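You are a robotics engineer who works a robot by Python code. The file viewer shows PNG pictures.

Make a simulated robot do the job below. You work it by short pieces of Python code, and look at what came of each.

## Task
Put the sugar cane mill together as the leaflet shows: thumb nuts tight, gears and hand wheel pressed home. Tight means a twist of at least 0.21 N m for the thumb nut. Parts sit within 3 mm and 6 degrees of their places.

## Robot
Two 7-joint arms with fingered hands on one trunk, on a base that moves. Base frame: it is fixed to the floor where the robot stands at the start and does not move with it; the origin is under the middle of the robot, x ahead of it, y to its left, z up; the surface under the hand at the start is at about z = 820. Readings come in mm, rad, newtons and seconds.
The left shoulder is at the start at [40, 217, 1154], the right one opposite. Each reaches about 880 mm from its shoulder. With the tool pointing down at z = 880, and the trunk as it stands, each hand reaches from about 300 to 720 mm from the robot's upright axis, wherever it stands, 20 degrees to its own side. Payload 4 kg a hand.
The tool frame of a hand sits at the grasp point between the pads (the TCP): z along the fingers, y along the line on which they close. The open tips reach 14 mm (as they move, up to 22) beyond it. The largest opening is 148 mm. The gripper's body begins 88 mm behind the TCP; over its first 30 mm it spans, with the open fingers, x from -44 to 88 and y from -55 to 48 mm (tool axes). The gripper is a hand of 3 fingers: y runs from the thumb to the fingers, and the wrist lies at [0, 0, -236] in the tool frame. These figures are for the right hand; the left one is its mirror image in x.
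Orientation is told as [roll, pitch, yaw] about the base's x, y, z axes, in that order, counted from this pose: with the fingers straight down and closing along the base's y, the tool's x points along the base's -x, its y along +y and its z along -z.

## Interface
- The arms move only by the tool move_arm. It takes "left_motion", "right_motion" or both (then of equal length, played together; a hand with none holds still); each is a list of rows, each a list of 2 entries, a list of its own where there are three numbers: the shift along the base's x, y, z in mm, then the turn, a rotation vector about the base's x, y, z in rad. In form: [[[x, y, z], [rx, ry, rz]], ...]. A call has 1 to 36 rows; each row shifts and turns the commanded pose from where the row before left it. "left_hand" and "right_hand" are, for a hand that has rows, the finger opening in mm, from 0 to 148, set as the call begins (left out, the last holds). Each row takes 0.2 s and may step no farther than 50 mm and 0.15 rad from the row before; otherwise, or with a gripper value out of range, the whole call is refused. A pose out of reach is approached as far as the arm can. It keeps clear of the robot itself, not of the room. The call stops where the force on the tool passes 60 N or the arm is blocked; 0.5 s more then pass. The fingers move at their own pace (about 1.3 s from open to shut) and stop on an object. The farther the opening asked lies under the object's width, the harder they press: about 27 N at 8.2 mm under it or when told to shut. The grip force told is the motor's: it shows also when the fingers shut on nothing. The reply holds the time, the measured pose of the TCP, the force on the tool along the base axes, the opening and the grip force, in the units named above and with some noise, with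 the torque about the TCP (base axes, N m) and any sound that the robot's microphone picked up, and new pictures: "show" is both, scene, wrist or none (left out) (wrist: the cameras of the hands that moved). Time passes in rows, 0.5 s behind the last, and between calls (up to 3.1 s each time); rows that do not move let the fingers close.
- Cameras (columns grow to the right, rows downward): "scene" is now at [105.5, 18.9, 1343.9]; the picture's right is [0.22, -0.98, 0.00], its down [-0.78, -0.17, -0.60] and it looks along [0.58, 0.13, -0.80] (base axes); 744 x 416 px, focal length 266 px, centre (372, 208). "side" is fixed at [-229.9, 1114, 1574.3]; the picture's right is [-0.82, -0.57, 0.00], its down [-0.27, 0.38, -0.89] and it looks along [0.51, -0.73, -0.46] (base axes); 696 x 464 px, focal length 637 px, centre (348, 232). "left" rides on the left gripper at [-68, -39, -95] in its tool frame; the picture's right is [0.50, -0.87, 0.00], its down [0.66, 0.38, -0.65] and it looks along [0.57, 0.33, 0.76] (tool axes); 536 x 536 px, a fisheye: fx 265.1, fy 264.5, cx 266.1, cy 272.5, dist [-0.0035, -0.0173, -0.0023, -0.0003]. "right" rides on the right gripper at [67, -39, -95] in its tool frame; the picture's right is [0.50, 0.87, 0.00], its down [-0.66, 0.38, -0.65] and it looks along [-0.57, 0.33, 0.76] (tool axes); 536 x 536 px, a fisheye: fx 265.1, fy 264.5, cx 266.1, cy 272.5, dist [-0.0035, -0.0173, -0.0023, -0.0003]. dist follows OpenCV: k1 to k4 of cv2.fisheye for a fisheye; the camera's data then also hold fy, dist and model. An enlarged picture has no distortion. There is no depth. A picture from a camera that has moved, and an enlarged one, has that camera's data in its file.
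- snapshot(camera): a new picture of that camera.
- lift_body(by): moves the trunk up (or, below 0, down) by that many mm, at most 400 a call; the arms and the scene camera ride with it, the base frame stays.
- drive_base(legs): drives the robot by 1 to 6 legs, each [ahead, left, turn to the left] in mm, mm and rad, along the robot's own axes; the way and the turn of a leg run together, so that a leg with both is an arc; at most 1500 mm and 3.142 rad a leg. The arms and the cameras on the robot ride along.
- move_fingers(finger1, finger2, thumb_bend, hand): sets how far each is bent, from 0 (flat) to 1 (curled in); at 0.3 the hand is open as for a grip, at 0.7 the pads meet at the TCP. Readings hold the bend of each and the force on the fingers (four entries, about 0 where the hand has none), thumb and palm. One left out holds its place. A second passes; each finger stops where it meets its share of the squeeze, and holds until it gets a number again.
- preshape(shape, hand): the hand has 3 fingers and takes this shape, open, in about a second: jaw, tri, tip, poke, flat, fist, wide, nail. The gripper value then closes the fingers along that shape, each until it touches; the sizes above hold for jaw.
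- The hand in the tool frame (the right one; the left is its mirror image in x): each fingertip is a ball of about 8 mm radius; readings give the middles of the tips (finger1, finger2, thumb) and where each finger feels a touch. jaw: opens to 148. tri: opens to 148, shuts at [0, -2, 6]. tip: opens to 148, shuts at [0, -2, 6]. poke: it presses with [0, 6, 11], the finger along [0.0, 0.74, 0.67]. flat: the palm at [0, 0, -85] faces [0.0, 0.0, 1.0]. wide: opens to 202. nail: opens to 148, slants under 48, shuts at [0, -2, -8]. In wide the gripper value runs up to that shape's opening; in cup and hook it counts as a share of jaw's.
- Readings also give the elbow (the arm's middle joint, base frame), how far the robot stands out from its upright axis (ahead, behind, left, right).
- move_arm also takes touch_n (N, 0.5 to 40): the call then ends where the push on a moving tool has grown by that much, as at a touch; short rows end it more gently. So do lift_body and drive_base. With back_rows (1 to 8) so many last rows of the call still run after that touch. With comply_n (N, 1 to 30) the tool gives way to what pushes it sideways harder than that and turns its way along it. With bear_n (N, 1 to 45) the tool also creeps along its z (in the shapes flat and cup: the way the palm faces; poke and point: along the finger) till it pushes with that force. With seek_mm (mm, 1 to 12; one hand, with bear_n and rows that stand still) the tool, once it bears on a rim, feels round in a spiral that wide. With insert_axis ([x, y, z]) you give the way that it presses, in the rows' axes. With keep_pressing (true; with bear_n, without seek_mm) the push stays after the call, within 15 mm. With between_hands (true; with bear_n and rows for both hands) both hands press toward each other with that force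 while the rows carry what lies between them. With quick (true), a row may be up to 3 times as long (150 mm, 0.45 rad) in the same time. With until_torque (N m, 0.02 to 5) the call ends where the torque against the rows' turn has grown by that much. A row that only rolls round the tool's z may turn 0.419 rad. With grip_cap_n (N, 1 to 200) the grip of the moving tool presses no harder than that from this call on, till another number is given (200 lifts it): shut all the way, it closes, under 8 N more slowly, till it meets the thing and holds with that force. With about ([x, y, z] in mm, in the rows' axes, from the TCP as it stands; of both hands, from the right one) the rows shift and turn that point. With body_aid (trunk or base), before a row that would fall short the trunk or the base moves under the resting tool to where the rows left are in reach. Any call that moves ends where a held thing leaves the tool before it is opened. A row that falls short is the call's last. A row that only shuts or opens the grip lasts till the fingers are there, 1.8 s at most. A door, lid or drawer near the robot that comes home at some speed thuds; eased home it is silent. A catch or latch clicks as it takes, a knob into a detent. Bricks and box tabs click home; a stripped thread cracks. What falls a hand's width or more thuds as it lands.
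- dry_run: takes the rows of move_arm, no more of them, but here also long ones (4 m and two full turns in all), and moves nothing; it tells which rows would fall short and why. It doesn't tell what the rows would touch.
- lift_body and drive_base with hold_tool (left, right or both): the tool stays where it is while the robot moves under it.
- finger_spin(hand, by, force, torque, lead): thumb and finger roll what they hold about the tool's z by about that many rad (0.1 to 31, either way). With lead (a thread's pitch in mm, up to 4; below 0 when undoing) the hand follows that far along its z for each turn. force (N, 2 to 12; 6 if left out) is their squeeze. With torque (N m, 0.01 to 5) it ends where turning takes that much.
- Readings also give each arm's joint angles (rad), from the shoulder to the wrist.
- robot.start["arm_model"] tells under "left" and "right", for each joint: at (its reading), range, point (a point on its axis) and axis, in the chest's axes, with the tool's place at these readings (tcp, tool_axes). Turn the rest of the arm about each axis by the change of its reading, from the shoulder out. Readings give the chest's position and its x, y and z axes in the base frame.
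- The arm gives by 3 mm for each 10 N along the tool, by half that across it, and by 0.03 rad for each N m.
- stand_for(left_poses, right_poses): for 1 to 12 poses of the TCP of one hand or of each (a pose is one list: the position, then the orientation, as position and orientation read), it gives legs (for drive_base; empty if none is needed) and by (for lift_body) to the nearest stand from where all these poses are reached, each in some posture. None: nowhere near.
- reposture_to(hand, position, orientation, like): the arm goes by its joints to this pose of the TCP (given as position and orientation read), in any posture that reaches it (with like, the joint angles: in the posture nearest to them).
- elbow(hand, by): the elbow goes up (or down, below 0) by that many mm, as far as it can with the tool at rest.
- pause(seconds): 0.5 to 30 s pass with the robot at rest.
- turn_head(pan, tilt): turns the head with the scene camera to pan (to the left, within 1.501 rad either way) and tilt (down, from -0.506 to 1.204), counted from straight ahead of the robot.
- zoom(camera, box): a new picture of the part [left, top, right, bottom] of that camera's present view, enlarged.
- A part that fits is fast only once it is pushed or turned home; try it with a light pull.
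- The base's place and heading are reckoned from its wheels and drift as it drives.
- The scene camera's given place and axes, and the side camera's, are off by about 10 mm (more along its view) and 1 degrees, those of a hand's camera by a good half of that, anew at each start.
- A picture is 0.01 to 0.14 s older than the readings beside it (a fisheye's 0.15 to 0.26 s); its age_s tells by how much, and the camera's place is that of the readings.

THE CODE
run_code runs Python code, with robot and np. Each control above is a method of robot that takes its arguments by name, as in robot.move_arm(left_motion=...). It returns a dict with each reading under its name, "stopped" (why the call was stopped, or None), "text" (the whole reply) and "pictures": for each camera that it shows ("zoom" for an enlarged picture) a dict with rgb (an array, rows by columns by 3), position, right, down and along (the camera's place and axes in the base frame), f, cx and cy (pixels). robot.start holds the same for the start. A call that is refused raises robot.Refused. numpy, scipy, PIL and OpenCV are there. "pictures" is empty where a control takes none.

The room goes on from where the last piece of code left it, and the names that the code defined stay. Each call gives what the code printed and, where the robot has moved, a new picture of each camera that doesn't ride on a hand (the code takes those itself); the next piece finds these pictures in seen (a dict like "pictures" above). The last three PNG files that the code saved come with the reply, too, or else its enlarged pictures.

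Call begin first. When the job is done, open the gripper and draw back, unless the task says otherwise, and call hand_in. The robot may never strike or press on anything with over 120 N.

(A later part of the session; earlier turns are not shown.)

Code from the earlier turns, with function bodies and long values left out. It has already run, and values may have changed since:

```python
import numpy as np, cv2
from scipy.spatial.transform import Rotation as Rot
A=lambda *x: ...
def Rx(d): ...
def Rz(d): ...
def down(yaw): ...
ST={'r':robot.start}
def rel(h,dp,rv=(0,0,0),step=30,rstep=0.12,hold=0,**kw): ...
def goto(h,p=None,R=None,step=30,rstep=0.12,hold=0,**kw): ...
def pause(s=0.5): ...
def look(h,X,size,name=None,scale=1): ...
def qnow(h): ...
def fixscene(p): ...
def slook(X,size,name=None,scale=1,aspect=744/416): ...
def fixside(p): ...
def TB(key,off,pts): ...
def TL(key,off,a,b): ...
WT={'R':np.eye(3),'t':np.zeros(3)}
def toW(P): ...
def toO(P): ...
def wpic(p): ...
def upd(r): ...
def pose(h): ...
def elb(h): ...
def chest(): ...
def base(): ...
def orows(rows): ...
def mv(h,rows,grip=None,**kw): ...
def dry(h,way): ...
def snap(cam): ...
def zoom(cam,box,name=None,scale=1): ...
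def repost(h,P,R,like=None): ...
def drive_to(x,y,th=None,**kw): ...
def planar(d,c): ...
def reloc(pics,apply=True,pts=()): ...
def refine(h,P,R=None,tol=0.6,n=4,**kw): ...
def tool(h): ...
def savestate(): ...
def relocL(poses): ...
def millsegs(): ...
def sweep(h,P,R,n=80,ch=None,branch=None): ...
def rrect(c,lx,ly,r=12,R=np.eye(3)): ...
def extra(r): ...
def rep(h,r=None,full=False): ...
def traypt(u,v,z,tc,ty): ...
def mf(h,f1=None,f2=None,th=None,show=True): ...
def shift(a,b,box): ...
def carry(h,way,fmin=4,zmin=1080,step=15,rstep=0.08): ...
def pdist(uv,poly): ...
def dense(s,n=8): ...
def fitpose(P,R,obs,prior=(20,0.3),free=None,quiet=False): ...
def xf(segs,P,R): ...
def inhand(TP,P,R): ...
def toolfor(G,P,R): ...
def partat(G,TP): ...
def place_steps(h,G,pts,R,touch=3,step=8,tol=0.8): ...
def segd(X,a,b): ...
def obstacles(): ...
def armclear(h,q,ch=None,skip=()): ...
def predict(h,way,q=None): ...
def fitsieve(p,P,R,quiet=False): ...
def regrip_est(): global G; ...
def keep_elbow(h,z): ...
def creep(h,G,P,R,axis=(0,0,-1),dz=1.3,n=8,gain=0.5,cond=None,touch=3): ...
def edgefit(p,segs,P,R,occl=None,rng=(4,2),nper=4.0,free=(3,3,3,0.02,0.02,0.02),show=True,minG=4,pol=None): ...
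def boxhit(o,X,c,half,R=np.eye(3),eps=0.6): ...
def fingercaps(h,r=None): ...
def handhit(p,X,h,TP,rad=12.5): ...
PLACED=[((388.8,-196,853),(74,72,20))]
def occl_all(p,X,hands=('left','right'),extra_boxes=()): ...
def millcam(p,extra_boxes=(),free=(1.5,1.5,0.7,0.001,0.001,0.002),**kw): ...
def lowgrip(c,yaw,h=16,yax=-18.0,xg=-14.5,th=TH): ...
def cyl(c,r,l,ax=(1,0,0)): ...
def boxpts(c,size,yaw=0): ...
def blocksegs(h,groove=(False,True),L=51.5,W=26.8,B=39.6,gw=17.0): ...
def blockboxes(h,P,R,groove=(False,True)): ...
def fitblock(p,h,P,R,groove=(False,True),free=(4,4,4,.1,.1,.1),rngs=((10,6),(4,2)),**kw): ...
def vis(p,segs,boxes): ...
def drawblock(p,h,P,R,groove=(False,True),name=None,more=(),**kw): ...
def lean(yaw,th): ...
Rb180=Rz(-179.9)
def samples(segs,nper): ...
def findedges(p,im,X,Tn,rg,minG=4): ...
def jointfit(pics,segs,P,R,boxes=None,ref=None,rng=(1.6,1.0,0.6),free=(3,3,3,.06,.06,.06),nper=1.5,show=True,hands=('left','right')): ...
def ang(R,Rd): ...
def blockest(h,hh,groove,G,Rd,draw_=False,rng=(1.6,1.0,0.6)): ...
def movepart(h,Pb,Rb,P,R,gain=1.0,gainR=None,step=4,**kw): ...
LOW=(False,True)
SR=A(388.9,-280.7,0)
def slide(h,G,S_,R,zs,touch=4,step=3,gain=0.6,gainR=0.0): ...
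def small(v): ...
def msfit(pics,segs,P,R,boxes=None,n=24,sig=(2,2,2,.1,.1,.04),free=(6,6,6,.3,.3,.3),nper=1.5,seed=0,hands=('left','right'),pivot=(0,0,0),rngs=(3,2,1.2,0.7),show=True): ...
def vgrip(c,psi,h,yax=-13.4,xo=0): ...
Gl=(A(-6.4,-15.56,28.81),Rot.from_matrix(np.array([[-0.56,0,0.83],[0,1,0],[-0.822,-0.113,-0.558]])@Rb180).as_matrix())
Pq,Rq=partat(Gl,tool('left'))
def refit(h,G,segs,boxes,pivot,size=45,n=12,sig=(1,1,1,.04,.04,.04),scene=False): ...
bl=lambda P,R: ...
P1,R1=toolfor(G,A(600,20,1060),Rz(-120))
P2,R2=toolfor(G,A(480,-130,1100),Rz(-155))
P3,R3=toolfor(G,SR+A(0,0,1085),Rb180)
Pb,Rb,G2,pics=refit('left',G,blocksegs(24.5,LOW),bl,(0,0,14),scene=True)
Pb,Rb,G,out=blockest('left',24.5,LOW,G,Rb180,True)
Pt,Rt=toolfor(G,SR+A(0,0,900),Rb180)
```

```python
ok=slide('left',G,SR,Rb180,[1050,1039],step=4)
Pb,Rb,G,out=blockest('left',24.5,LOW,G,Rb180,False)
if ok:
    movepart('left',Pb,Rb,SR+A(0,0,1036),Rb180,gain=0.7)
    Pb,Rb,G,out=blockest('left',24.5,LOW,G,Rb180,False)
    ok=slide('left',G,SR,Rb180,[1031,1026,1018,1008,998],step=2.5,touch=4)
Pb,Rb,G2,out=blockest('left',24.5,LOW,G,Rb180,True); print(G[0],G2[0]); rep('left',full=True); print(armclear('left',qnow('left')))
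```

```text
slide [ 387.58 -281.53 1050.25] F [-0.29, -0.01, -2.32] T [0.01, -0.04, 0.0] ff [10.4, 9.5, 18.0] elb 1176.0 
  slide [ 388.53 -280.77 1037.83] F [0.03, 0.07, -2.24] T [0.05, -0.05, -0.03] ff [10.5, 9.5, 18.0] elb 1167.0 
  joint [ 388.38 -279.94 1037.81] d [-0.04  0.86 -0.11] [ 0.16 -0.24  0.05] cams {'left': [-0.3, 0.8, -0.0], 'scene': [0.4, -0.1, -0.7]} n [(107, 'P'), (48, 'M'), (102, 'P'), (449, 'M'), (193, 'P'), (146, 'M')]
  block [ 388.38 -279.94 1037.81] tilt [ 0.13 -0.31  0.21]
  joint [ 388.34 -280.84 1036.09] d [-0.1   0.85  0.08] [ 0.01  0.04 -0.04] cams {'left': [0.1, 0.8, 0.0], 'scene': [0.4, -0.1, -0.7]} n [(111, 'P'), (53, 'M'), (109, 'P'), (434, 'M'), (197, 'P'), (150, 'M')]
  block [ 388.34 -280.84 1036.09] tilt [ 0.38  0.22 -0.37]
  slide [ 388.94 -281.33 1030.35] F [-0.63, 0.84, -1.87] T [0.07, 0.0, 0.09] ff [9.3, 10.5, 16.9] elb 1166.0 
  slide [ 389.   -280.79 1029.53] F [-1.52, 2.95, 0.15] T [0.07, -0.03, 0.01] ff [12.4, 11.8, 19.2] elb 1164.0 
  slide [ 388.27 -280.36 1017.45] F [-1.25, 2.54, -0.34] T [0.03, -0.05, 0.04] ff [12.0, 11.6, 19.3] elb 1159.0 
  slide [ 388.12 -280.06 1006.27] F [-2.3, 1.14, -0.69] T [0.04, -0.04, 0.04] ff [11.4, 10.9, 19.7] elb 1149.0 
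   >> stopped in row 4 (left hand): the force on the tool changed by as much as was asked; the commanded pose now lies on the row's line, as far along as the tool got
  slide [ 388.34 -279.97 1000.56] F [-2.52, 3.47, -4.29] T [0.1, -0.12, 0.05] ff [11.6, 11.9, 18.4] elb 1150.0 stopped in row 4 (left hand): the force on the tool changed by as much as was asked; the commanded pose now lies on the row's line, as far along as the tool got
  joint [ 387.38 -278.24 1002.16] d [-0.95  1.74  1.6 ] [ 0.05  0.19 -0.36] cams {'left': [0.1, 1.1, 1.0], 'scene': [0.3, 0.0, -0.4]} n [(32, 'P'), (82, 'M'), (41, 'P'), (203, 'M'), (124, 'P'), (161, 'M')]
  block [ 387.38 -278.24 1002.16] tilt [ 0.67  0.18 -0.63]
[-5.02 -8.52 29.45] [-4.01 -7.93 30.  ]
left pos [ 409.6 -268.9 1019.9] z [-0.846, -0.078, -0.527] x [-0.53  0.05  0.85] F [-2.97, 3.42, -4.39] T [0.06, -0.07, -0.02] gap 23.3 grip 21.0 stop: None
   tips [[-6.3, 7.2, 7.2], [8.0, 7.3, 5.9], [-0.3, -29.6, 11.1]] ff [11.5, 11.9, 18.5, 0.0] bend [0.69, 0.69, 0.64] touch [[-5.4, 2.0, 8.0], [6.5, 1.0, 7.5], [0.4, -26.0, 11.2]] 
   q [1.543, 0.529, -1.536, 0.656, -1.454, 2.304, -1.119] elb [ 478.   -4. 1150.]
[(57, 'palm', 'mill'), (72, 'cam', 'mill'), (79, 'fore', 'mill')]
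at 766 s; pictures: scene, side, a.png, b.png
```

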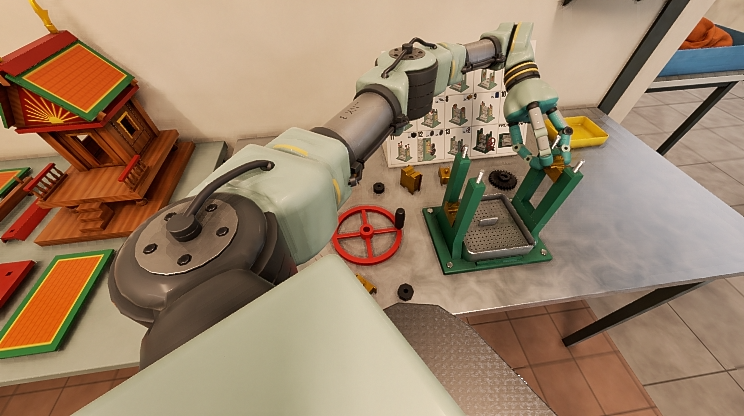

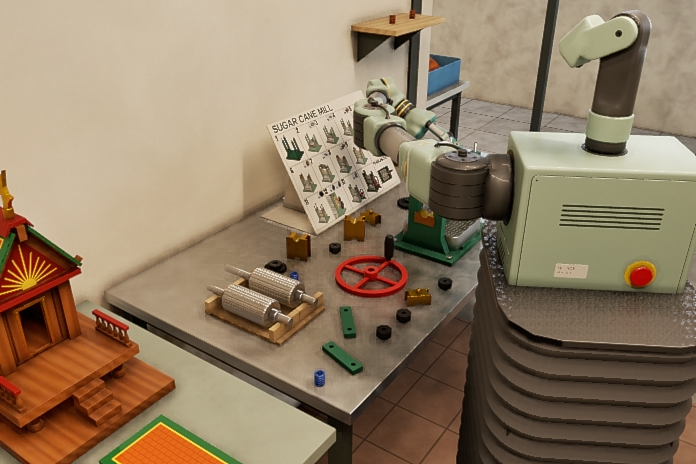

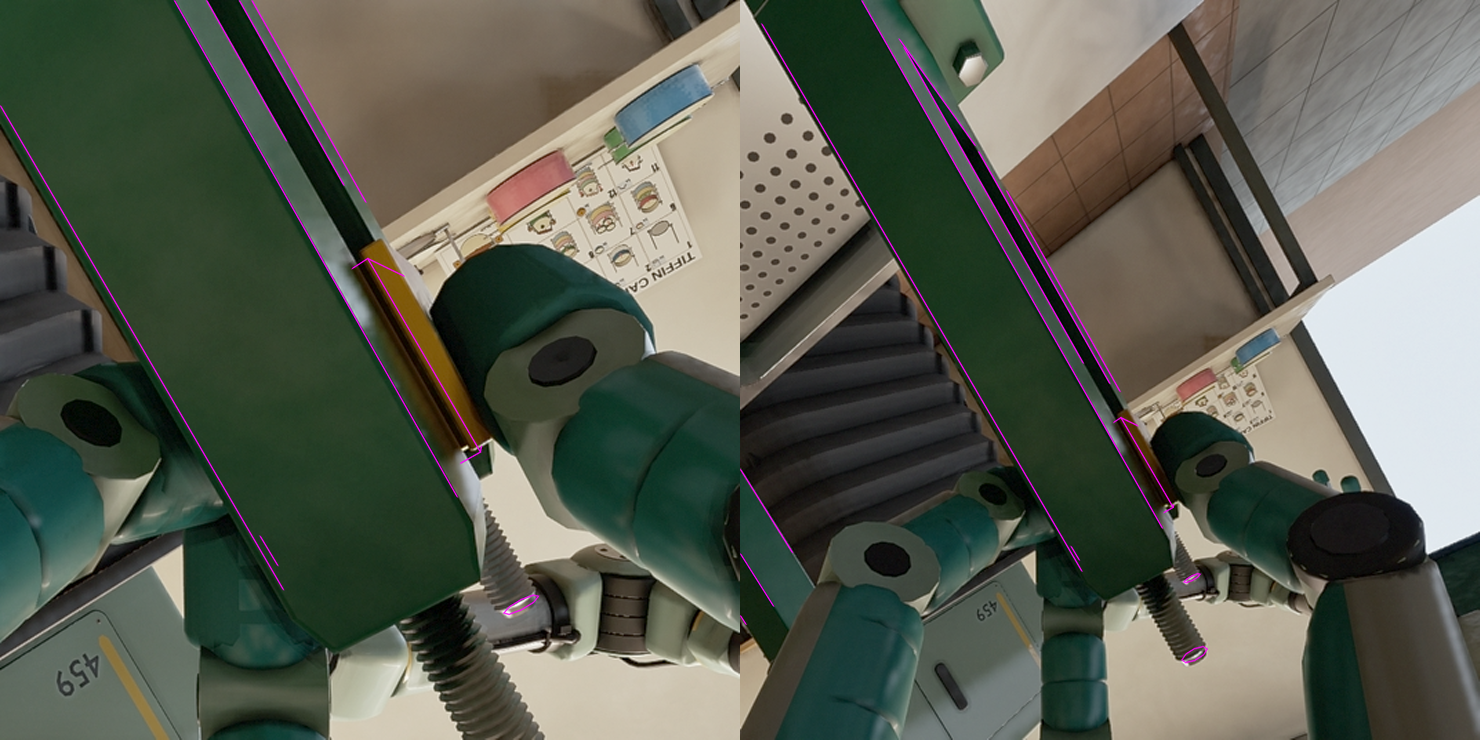

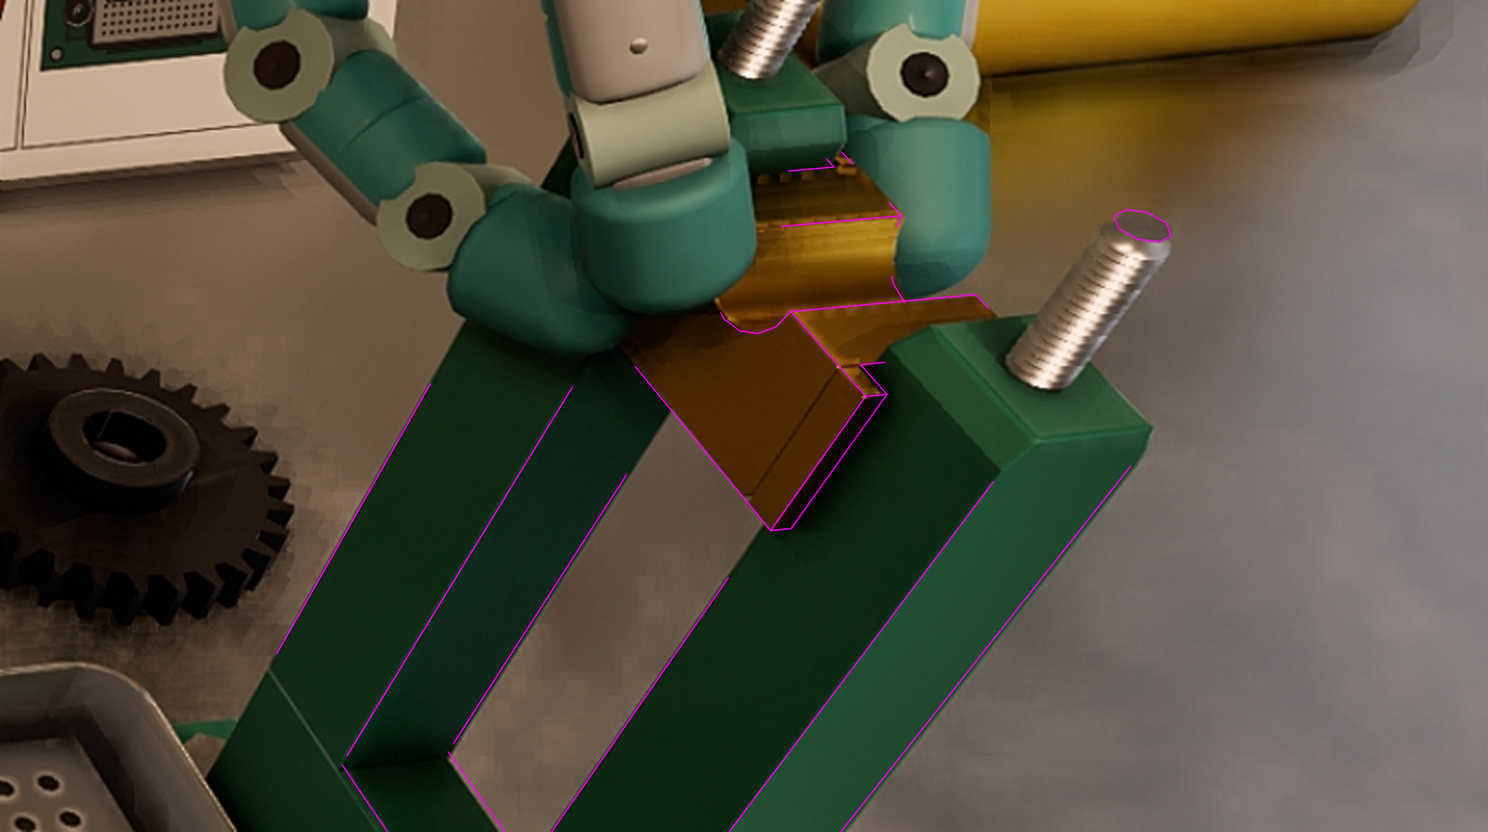

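```python
src='''
def Fm(h): return WT['R']@A(ST['r'].get(h+'_mean force',ST['r'][h+'_force']))
def fslide(h,G,zend,dz=10,k=0.3,touch=5,step=2.5,w=2.2,seat=None,nmax=30,ctr=None,kc=0.3,dead=0.6):
    """go down in pieces, giving way to side forces; ends at zend or when the load is taken (seat: z under which that counts)"""
    for i in range(nmax):
        F_=Fm(h); Pq,Rq=partat(G,tool(h)); d=np.zeros(3)
        d[:2]=np.clip(k*np.sign(F_[:2])*np.maximum(np.abs(F_[:2])-dead,0),-1.5,1.5)
        if ctr is not None:
            e=(A(ctr)-Pq)[:2]; d[:2]+=np.where(np.abs(F_[:2])<dead+0.4,np.clip(kc*e,-1,1),0)
        if Pq[2]<zend+0.7: return 'end'
        d[2]=-min(dz,Pq[2]-zend)
        r=rel(h,d,step=step,touch_n=touch); pause(0.6); F_=Fm(h); Pq,Rq=partat(G,tool(h)); rr=ST['r']
        print('  fs',Pq.round(1),'F',F_.round(1),'T',rr[h+'_torque'],'ff',[rr[h+'_finger forces'][j] for j in(0,1,4)],'elb',elb(h)[2].round(),armclear(h,qnow(h))[0],'STOP' if r['stopped'] else '')
        if seat is not None and Pq[2]<seat and F_[2]>0.8: return 'seat'
        if F_[2]>4: return 'blocked'
        if armclear(h,qnow(h))[0][0]<12: return 'near'
    return 'n'
def refit(h,G,segs,boxes,pivot,size=45,n=12,sig=(1,1,1,.04,.04,.04),scene=False):
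    Pq,Rq=partat(G,tool(h)); c=Pq+Rq@A(pivot)
    pics=[look(h,c,size)]+([slook(c,size)] if scene else [])
    Pb,Rb=msfit(pics,segs,Pq,Rq,boxes=boxes,pivot=pivot,n=n,sig=sig)
    return Pb,Rb,inhand(pics[0]['tool'],Pb,Rb),pics
'''
open('lib12.py','w').write(src); exec(src)
rel('left',(-0.8,1.3,0),step=2); pause(); rep('left')
print(fslide('left',G,945,dz=10))
Pb,Rb,G2,out=blockest('left',24.5,LOW,G,Rb180,True); rep('left',full=True); print(armclear('left',qnow('left')))
```

```text
left pos [ 409.6 -268.6 1019.9] z [-0.846, -0.076, -0.528] x [-0.53  0.06  0.84] F [-2.9, 0.85, -3.47] T [0.08, -0.03, 0.07] gap 23.3 grip 20.5 stop: None
  fs [ 387.9 -278.9  992.7] F [ 0.3  0.4 -0.9] T [0.07, -0.01, 0.07] ff [11.7, 11.4, 19.8] elb 1145.0 (53, 'palm', 'mill') 
  fs [ 387.7 -279.5  983.1] F [ 0.5  1.3 -0.8] T [0.05, -0.03, 0.07] ff [11.8, 11.3, 19.8] elb 1139.0 (49, 'palm', 'mill') 
  fs [ 388.2 -278.7  972.5] F [-1.2  0.7 -0.5] T [0.04, -0.02, 0.1] ff [11.8, 11.1, 19.8] elb 1131.0 (46, 'palm', 'mill') 
  fs [ 388.4 -279.7  961.4] F [ 0.2  3.2 -0.7] T [0.07, -0.01, 0.05] ff [12.8, 11.8, 18.8] elb 1127.0 (42, 'palm', 'mill') 
  fs [ 388.9 -278.6  951.9] F [ 0.7  0.8 -1.3] T [0.09, -0.02, 0.14] ff [11.8, 11.4, 19.8] elb 1121.0 (41, 'palm', 'mill') 
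  fs [ 388.1 -278.9  945.2] F [-0.5 -1.6 -1.2] T [0.08, -0.02, 0.1] ff [10.6, 10.7, 20.7] elb 1119.0 (41, 'palm', 'mill') 
end
  joint [ 387.95 -278.44  946.46] d [-0.13  0.48  1.12] [0.41 1.24 1.02] cams {'left': [-1.1, 1.5, 0.3], 'scene': [0.2, -0.3, 0.0]} n [(41, 'P'), (119, 'M'), (45, 'P'), (172, 'M'), (107, 'P'), (170, 'M')]
  block [ 387.95 -278.44  946.46] tilt [0.81 1.46 0.89]
left pos [ 409.6 -266.9  963.7] z [-0.848, -0.081, -0.524] x [-0.53  0.06  0.85] F [-0.39, -1.22, -1.47] T [0.06, -0.05, 0.1] gap 23.4 grip 21.2 stop: None
   tips [[-6.3, 5.1, 6.7], [6.8, 4.9, 6.5], [0.5, -31.1, 12.2]] ff [10.7, 10.7, 20.7, 0.0] bend [0.69, 0.69, 0.64] touch [[-5.6, 1.1, 8.0], [6.3, -0.4, 7.0], [0.1, -27.0, 10.6]] 
   q [1.447, 0.524, -1.524, 0.639, -1.44, 2.229, -1.154] elb [ 470.   -3. 1119.]
[(41, 'palm', 'mill'), (58, 'fore', 'mill'), (69, 'upper', 'mill')]
at 779 s; pictures: scene, side, a.png, b.png
```

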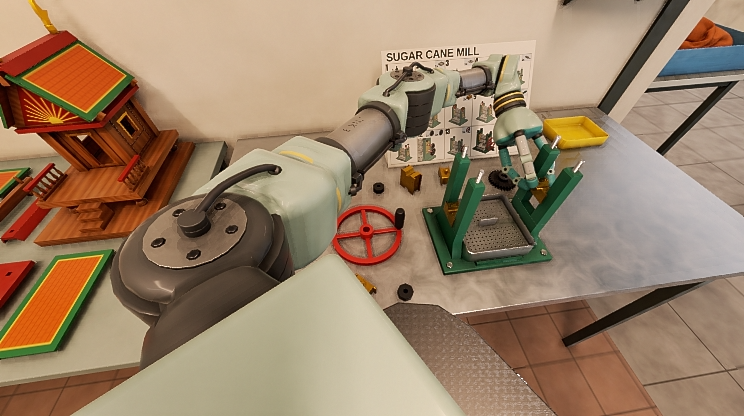

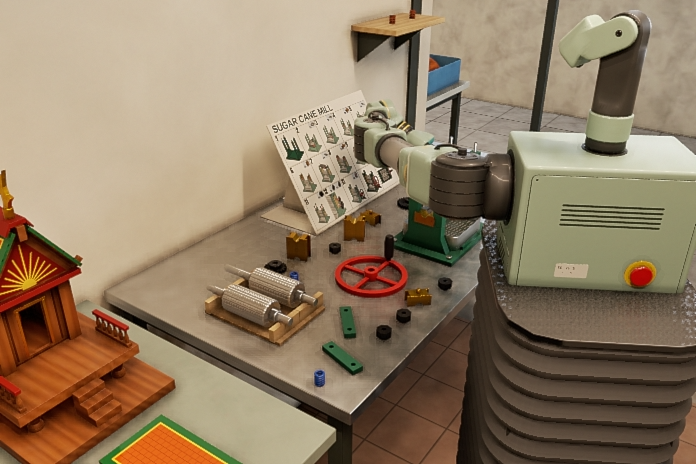

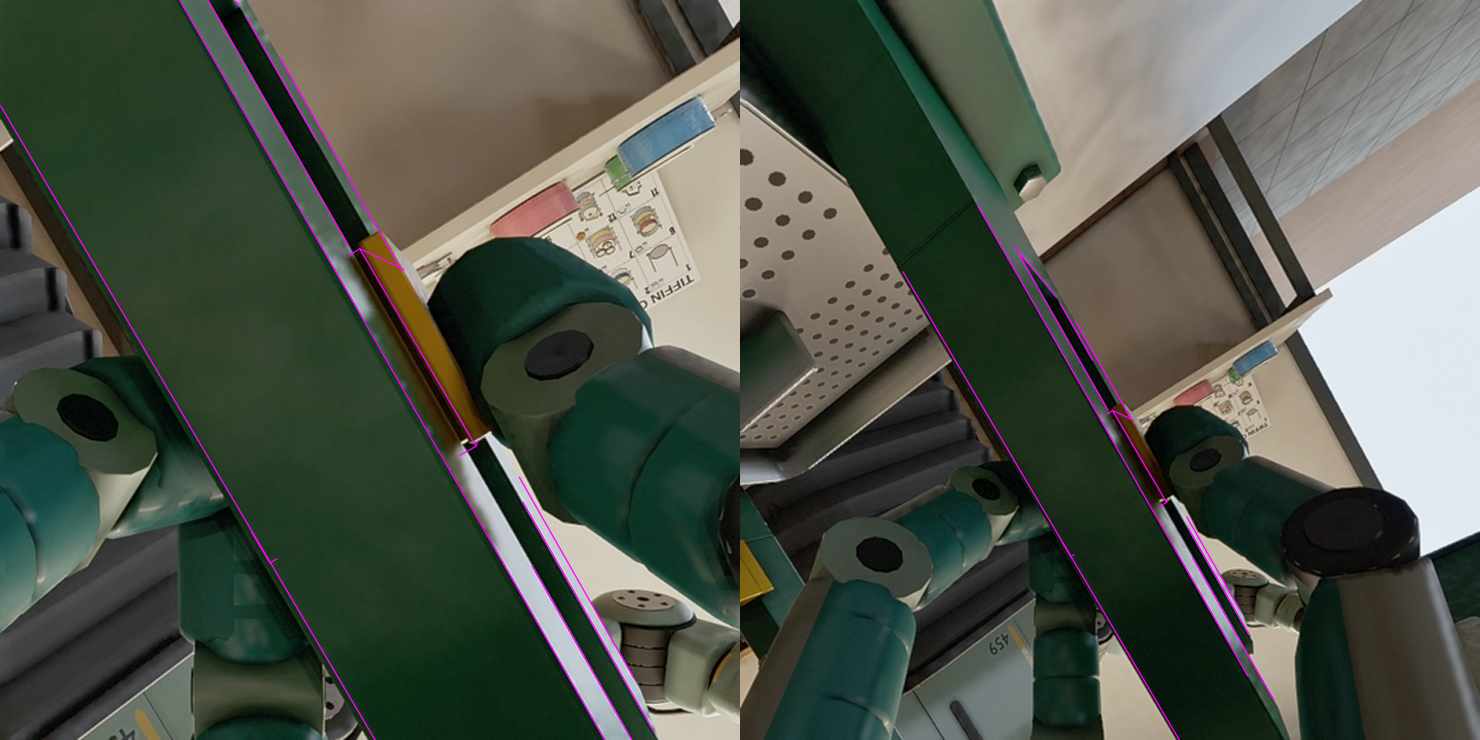

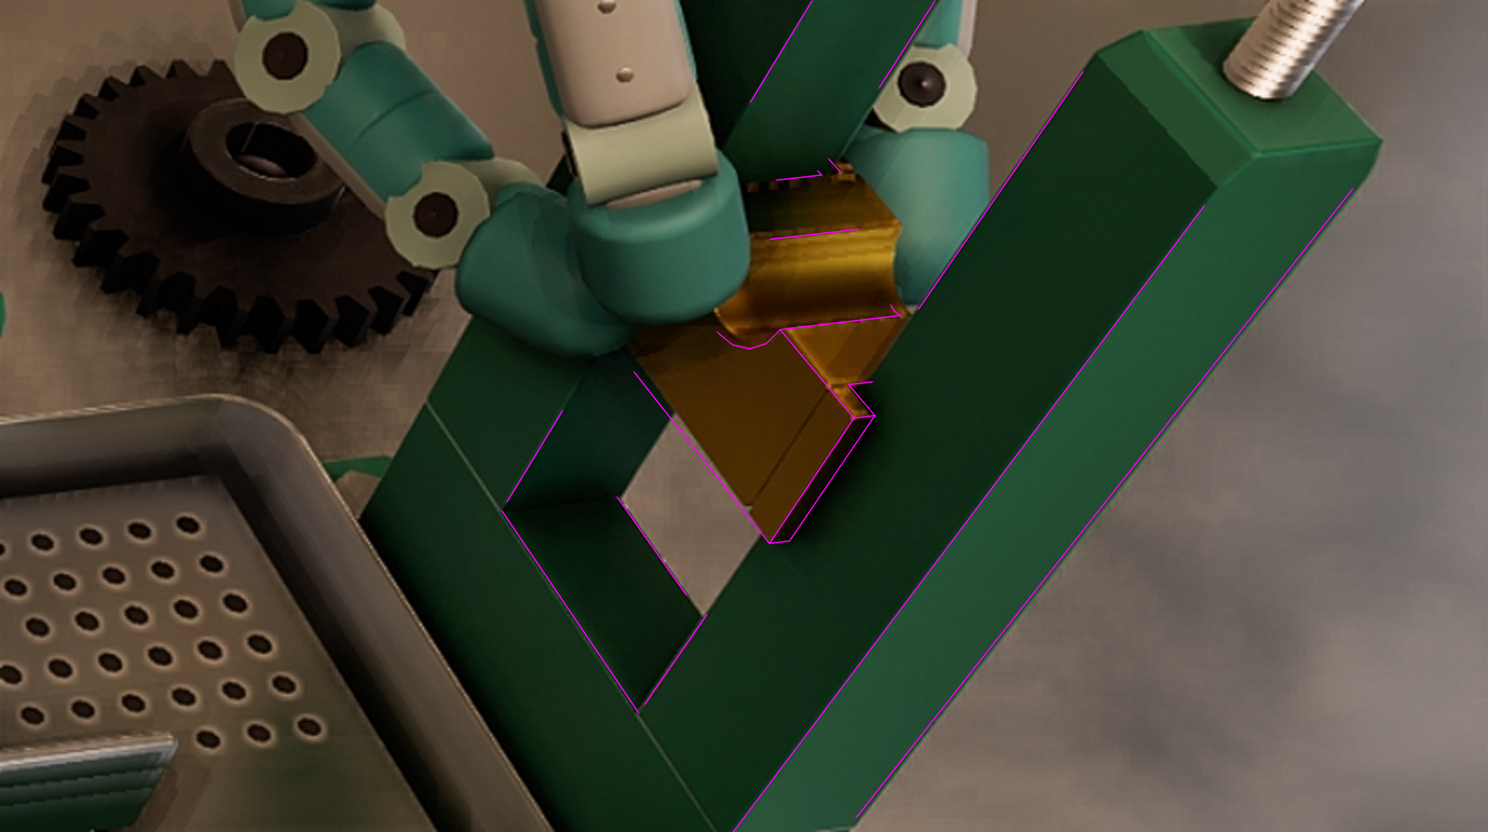

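```python
Pq,Rq=partat(G,tool('left')); movepart('left',Pq,Rq,Pq,Rz(1.5)@Rq); pause(); rep('left')
print(fslide('left',G,905,dz=10))
print(fslide('left',G,896,dz=1.8,step=1.8,touch=4,seat=903))
rep('left',full=True); print(armclear('left',qnow('left')))
p=slook(SR+A(0,0,912),50); drawblock(p,24.5,SR+A(0,0,900.8),Rb180,LOW,'b.png')
```

```text
left pos [ 410.2 -267.6  963.4] z [-0.844, -0.107, -0.526] x [-0.53  0.05  0.85] F [0.11, -1.42, -2.52] T [0.04, -0.07, 0.09] gap 23.3 grip 20.9 stop: None
  fs [ 387.5 -278.1  936. ] F [ 0.4 -1.3 -1.6] T [0.04, -0.04, 0.05] ff [10.9, 10.9, 20.8] elb 1111.0 (41, 'palm', 'mill') 
  fs [ 387.6 -277.7  925.6] F [-1.  -1.3 -0.7] T [0.02, -0.02, 0.03] ff [10.7, 11.0, 20.7] elb 1108.0 (41, 'palm', 'mill') 
  fs [ 389.  -278.5  915.5] F [-0.7  1.4 -3. ] T [0.04, 0.0, 0.03] ff [11.7, 11.8, 19.6] elb 1102.0 (41, 'palm', 'mill') 
  fs [ 388.1 -278.3  905.8] F [-0.7  0.2 -1.7] T [0.03, -0.05, 0.02] ff [11.5, 11.9, 20.0] elb 1097.0 (41, 'palm', 'mill') 
  fs [ 388.9 -278.5  905.6] F [-1.4  1.4 -1.3] T [0.06, -0.04, 0.0] ff [11.8, 12.1, 19.7] elb 1095.0 (41, 'palm', 'mill') 
end
  fs [ 389.  -278.7  902.8] F [ 0.3 -1.9 -1.5] T [0.04, -0.02, 0.13] ff [10.5, 11.0, 21.0] elb 1093.0 (40, 'palm', 'mill') 
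  fs [ 387.5 -277.9  901.8] F [ 0.2 -0.7 -1.4] T [0.03, 0.03, 0.08] ff [11.1, 11.5, 20.4] elb 1094.0 (40, 'palm', 'mill') 
  fs [ 388.1 -278.1  900.6] F [ 0.7 -2.1  0.8] T [-0.02, -0.05, 0.06] ff [10.9, 11.0, 21.1] elb 1092.0 (40, 'palm', 'mill') 
seat
left pos [ 409.4 -266.4  918.9] z [-0.846, -0.105, -0.523] x [-0.53  0.05  0.85] F [0.66, -2.14, 0.83] T [-0.02, -0.05, 0.06] gap 23.4 grip 22.2 stop: None
   tips [[-7.1, 5.5, 7.3], [6.6, 4.8, 5.8], [0.0, -31.6, 12.6]] ff [10.9, 11.0, 21.1, 0.1] bend [0.7, 0.7, 0.63] touch [[-6.2, -0.4, 9.3], [5.6, -0.2, 6.7], [-0.2, -28.3, 10.9]] 
   q [1.367, 0.525, -1.496, 0.634, -1.417, 2.138, -1.147] elb [ 470.    1. 1092.]
[(40, 'palm', 'mill'), (43, 'fore', 'mill'), (60, 'upper', 'mill')]
at 795 s; pictures: scene, side, b.png
```

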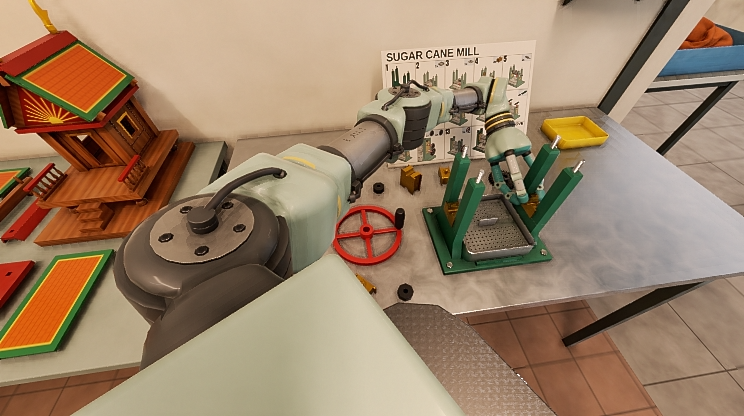

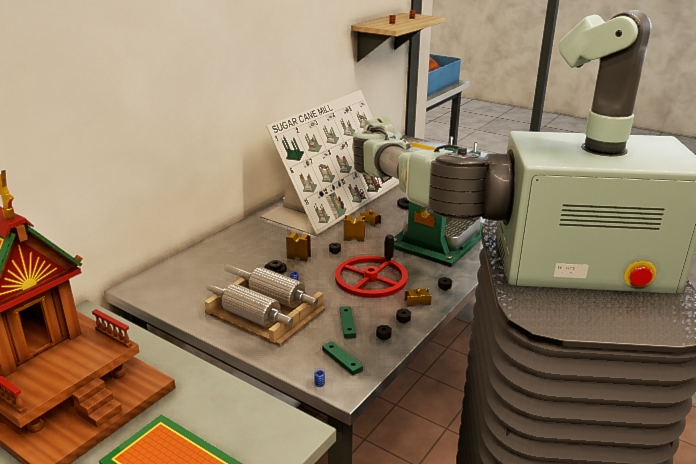

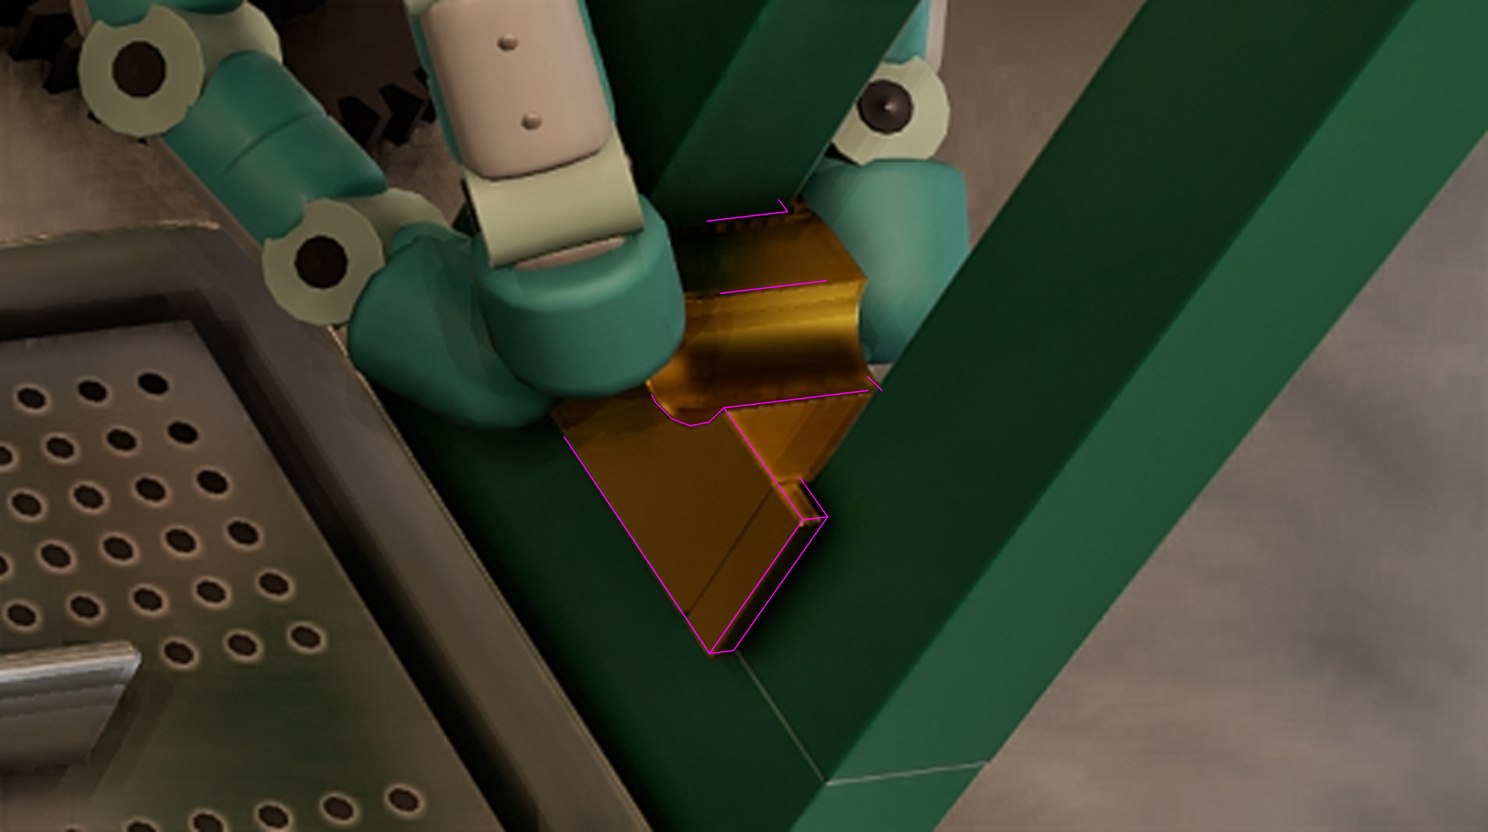

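```python
rel('left',(0,-2.5,0),step=1.3); pause(); rep('left')
mf('left',0.62,0.62,0.47); pause(); rep('left')
r=rel('left',(10,2,20),step=4,touch_n=4); pause(); rep('left')
if not r['stopped']:
    r=rel('left',(10,2,70),step=8,touch_n=4); pause(); rep('left')
if not r['stopped']:
    r=rel('left',(0,0,90),step=12,touch_n=4); pause(); rep('left')
print(armclear('left',qnow('left')),elb('left'))
goto('left',A(430,-215,1110),lean(180,15)); pause()
pics=[look('left',SR+A(0,0,915),60),slook(SR+A(0,0,915),60)]
Pb,Rb,out=jointfit(pics,blocksegs(24.5,LOW),SR+A(0,0,900.8),Rb180,boxes=lambda P,R:blockboxes(24.5,P,R,LOW))
print(Pb,ang(Rb,Rb180))
drawblock(out[0],24.5,Pb,Rb,LOW,'a.png',gamma=0.7,scale=1.5); drawblock(out[1],24.5,Pb,Rb,LOW,'b.png')
```

```text
left pos [ 409.8 -266.9  918.8] z [-0.846, -0.103, -0.523] x [-0.53  0.05  0.85] F [-0.85, 1.94, 1.65] T [0.05, 0.04, 0.02] gap 23.2 grip 22.4 stop: None
  fingers [[-20.3, 11.4, 6.4], [19.8, 11.6, 5.4], [-0.1, -50.3, 5.5]] [0.62, 0.62, 0.47] [0.0, 0.1, 0.0, 0.0, 0.1, 0.0] None grip 0.1
left pos [ 410.7 -266.6  919.3] z [-0.846, -0.104, -0.523] x [-0.53  0.05  0.85] F [0.07, -0.15, -0.11] T [0.0, 0.0, -0.02] gap 51.0 grip 0.1 stop: None
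left pos [ 419.4 -266.3  939. ] z [-0.846, -0.104, -0.523] x [-0.53  0.05  0.85] F [-0.13, -0.43, 0.18] T [-0.01, 0.0, 0.03] gap 51.0 grip 0.1 stop: None
left pos [ 429.5 -265.1 1007.8] z [-0.846, -0.104, -0.523] x [-0.53  0.05  0.85] F [-0.08, 0.36, -0.35] T [-0.01, 0.01, 0.01] gap 51.0 grip 0.0 stop: None
left pos [ 431.8 -264.3 1097. ] z [-0.846, -0.104, -0.523] x [-0.53  0.05  0.85] F [0.13, 0.26, -0.27] T [0.01, -0.02, 0.0] gap 51.0 grip 0.1 stop: None
[(112, 'upper', 'mill'), (117, 'palm', 'mill'), (119, 'cam', 'mill')] [ 468.29   -9.04 1197.2 ]
   !! off [ 3.39  2.74 -1.1 ] [-0.06  0.1  -0.28]
  joint [ 388.64 -280.01  901.03] d [-0.26  0.69  0.23] [-0.35 -0.1  -0.45] cams {'left': [-0.6, 0.3, 0.1], 'scene': [0.3, -0.1, -0.3]} n [(134, 'P'), (132, 'M'), (194, 'P'), (166, 'M')]
[ 388.64 -280.01  901.03] [-0.35 -0.1  -0.45]
at 812 s; pictures: scene, side, a.png, b.png
```

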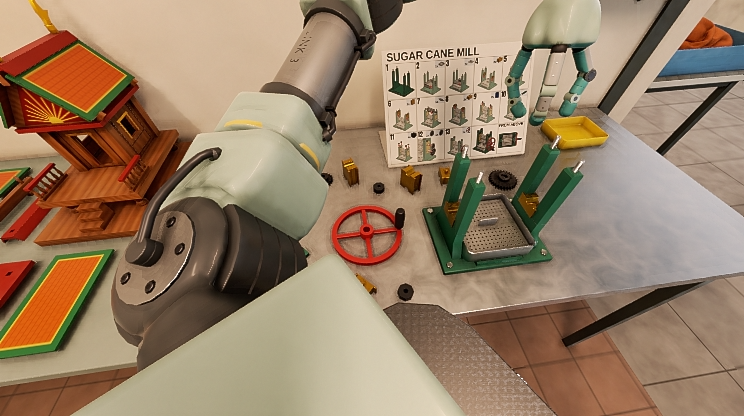

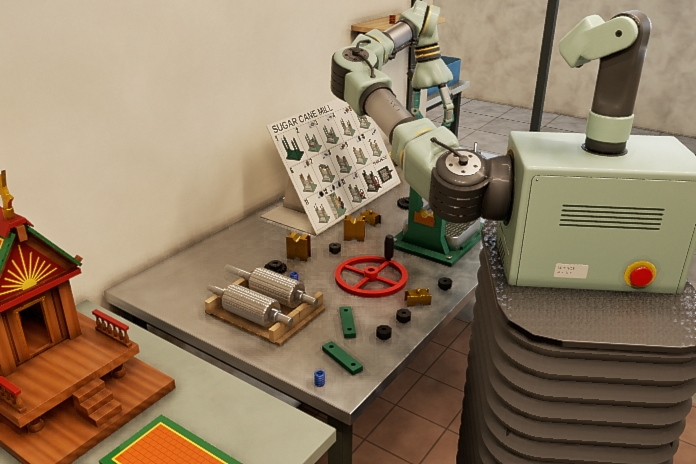

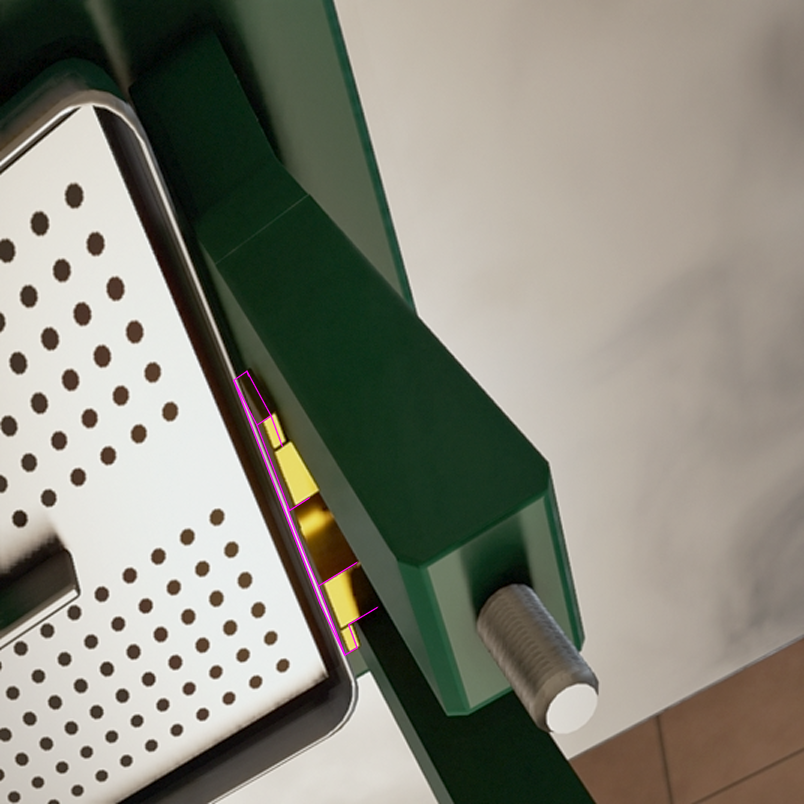

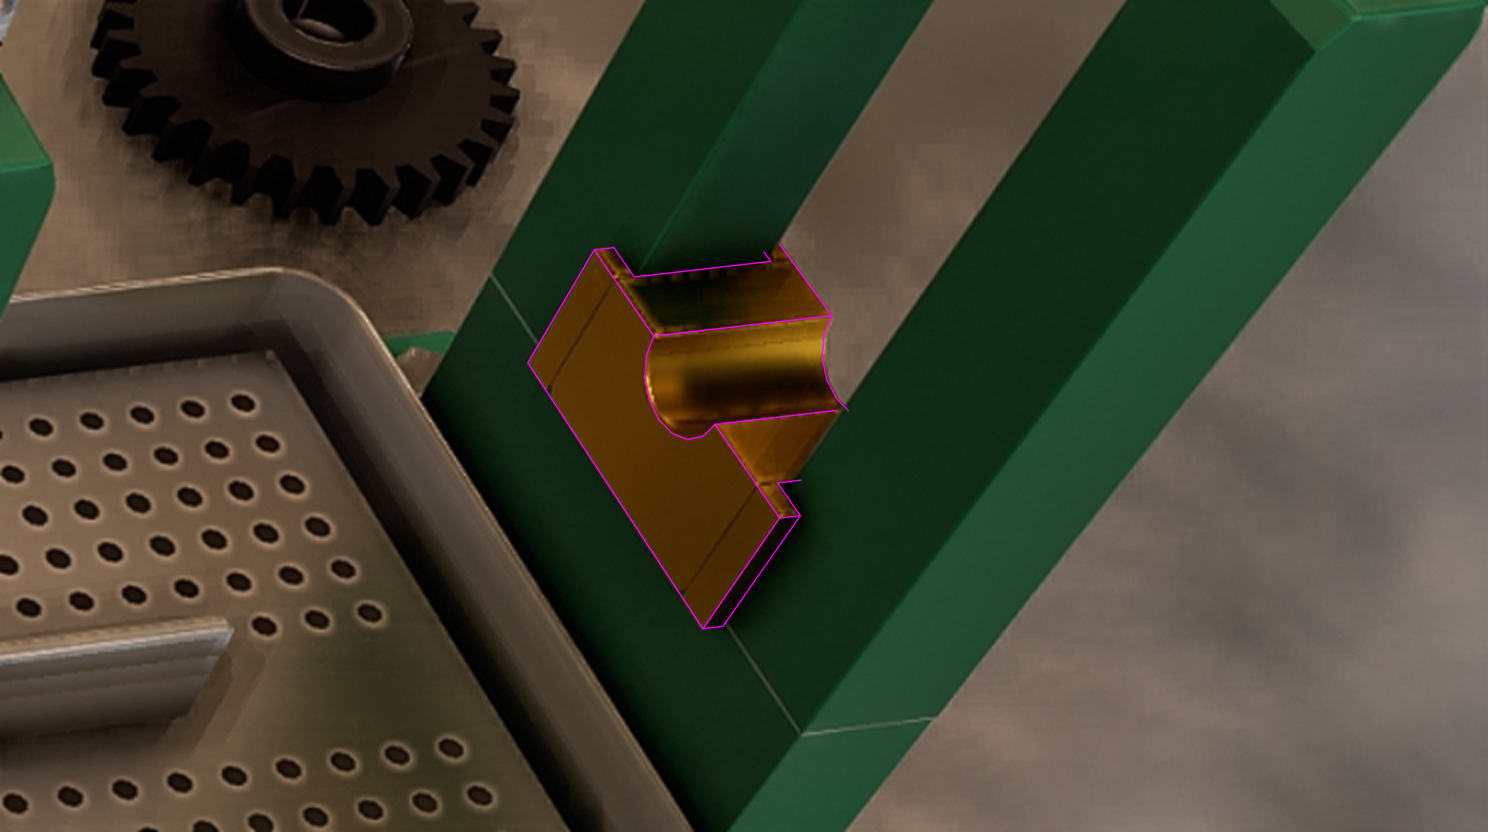

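```python
PLACED.append(((388.6,-280.1,912),(25.7,13.4,11)))
RB=A(537.5,270.5,863); RA=A(536,351,863)
way=[(A(520,-50,1100),down(40)),(A(560,120,1060),down(110)),(A(545,240,1010),down(180)),(A(540,250,930),Rx(30)@down(180)),(A(537,262,865),Rx(30)@down(180))]
predict('left',way); dry('left',way)
for P_,R_ in way[:3]:
    r=goto('left',P_,R_,step=30); print(elb('left'),qnow('left'))
mf('left',0.4,0.4,0.4); pause()
p=look('left',A(550,300,863),150,'a.png',2); s=slook(A(550,300,863),110,'b.png',2)
```

```text
-> [ 520.  -50. 1100.] q [ 2.14  1.1  -1.78  1.73 -2.11  2.31 -0.03] elb [ 523.  218. 1256.] err 0.000 (142, 'palm', 'mill')
   -> [ 560.  120. 1060.] q [ 2.28  1.57 -1.8   1.93 -2.54  2.71  0.64] elb [ 500.  363. 1171.] err 0.000 (162, 'palm', 'mill')
   -> [ 545.  240. 1010.] q [ 2.03  1.93 -1.54  2.07 -2.76  2.84  1.5 ] elb [ 431.  458. 1114.] err 0.001 (144, 'upper', 'house')
   -> [540. 250. 930.] q [ 1.59  1.71 -1.67  2.11 -2.84  2.73  1.84] elb [ 478.  404. 1154.] err 0.012 (126, 'palm', 'rollB')
   -> [537. 262. 865.] q [ 1.71  1.72 -2.01  2.09 -2.67  2.34  2.15] elb [ 475.  407. 1142.] err 0.000 (63, 'palm', 'rollB')
dry: every row is in reach
   !! off [-1.65 -2.55  1.2 ] [0.05 0.12 0.4 ]
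[ 526.52  226.2  1255.8 ] [ 2.15  1.11 -1.78  1.75 -2.12  2.32 -0.04]
[ 500.71  368.17 1169.5 ] [ 2.25  1.58 -1.76  1.94 -2.56  2.73  0.64]
[ 426.99  468.49 1135.9 ] [ 1.85  1.94 -1.43  2.09 -2.51  2.6   1.72]
  fingers [[-55.1, 31.4, 5.5], [53.9, 31.5, 6.0], [0.1, -63.0, 5.5]] [0.4, 0.4, 0.41] [0.1, 0.0, 0.0, 0.0, 0.0, 0.1] None grip 0.0
at 822 s; pictures: scene, side, a.png, b.png
```

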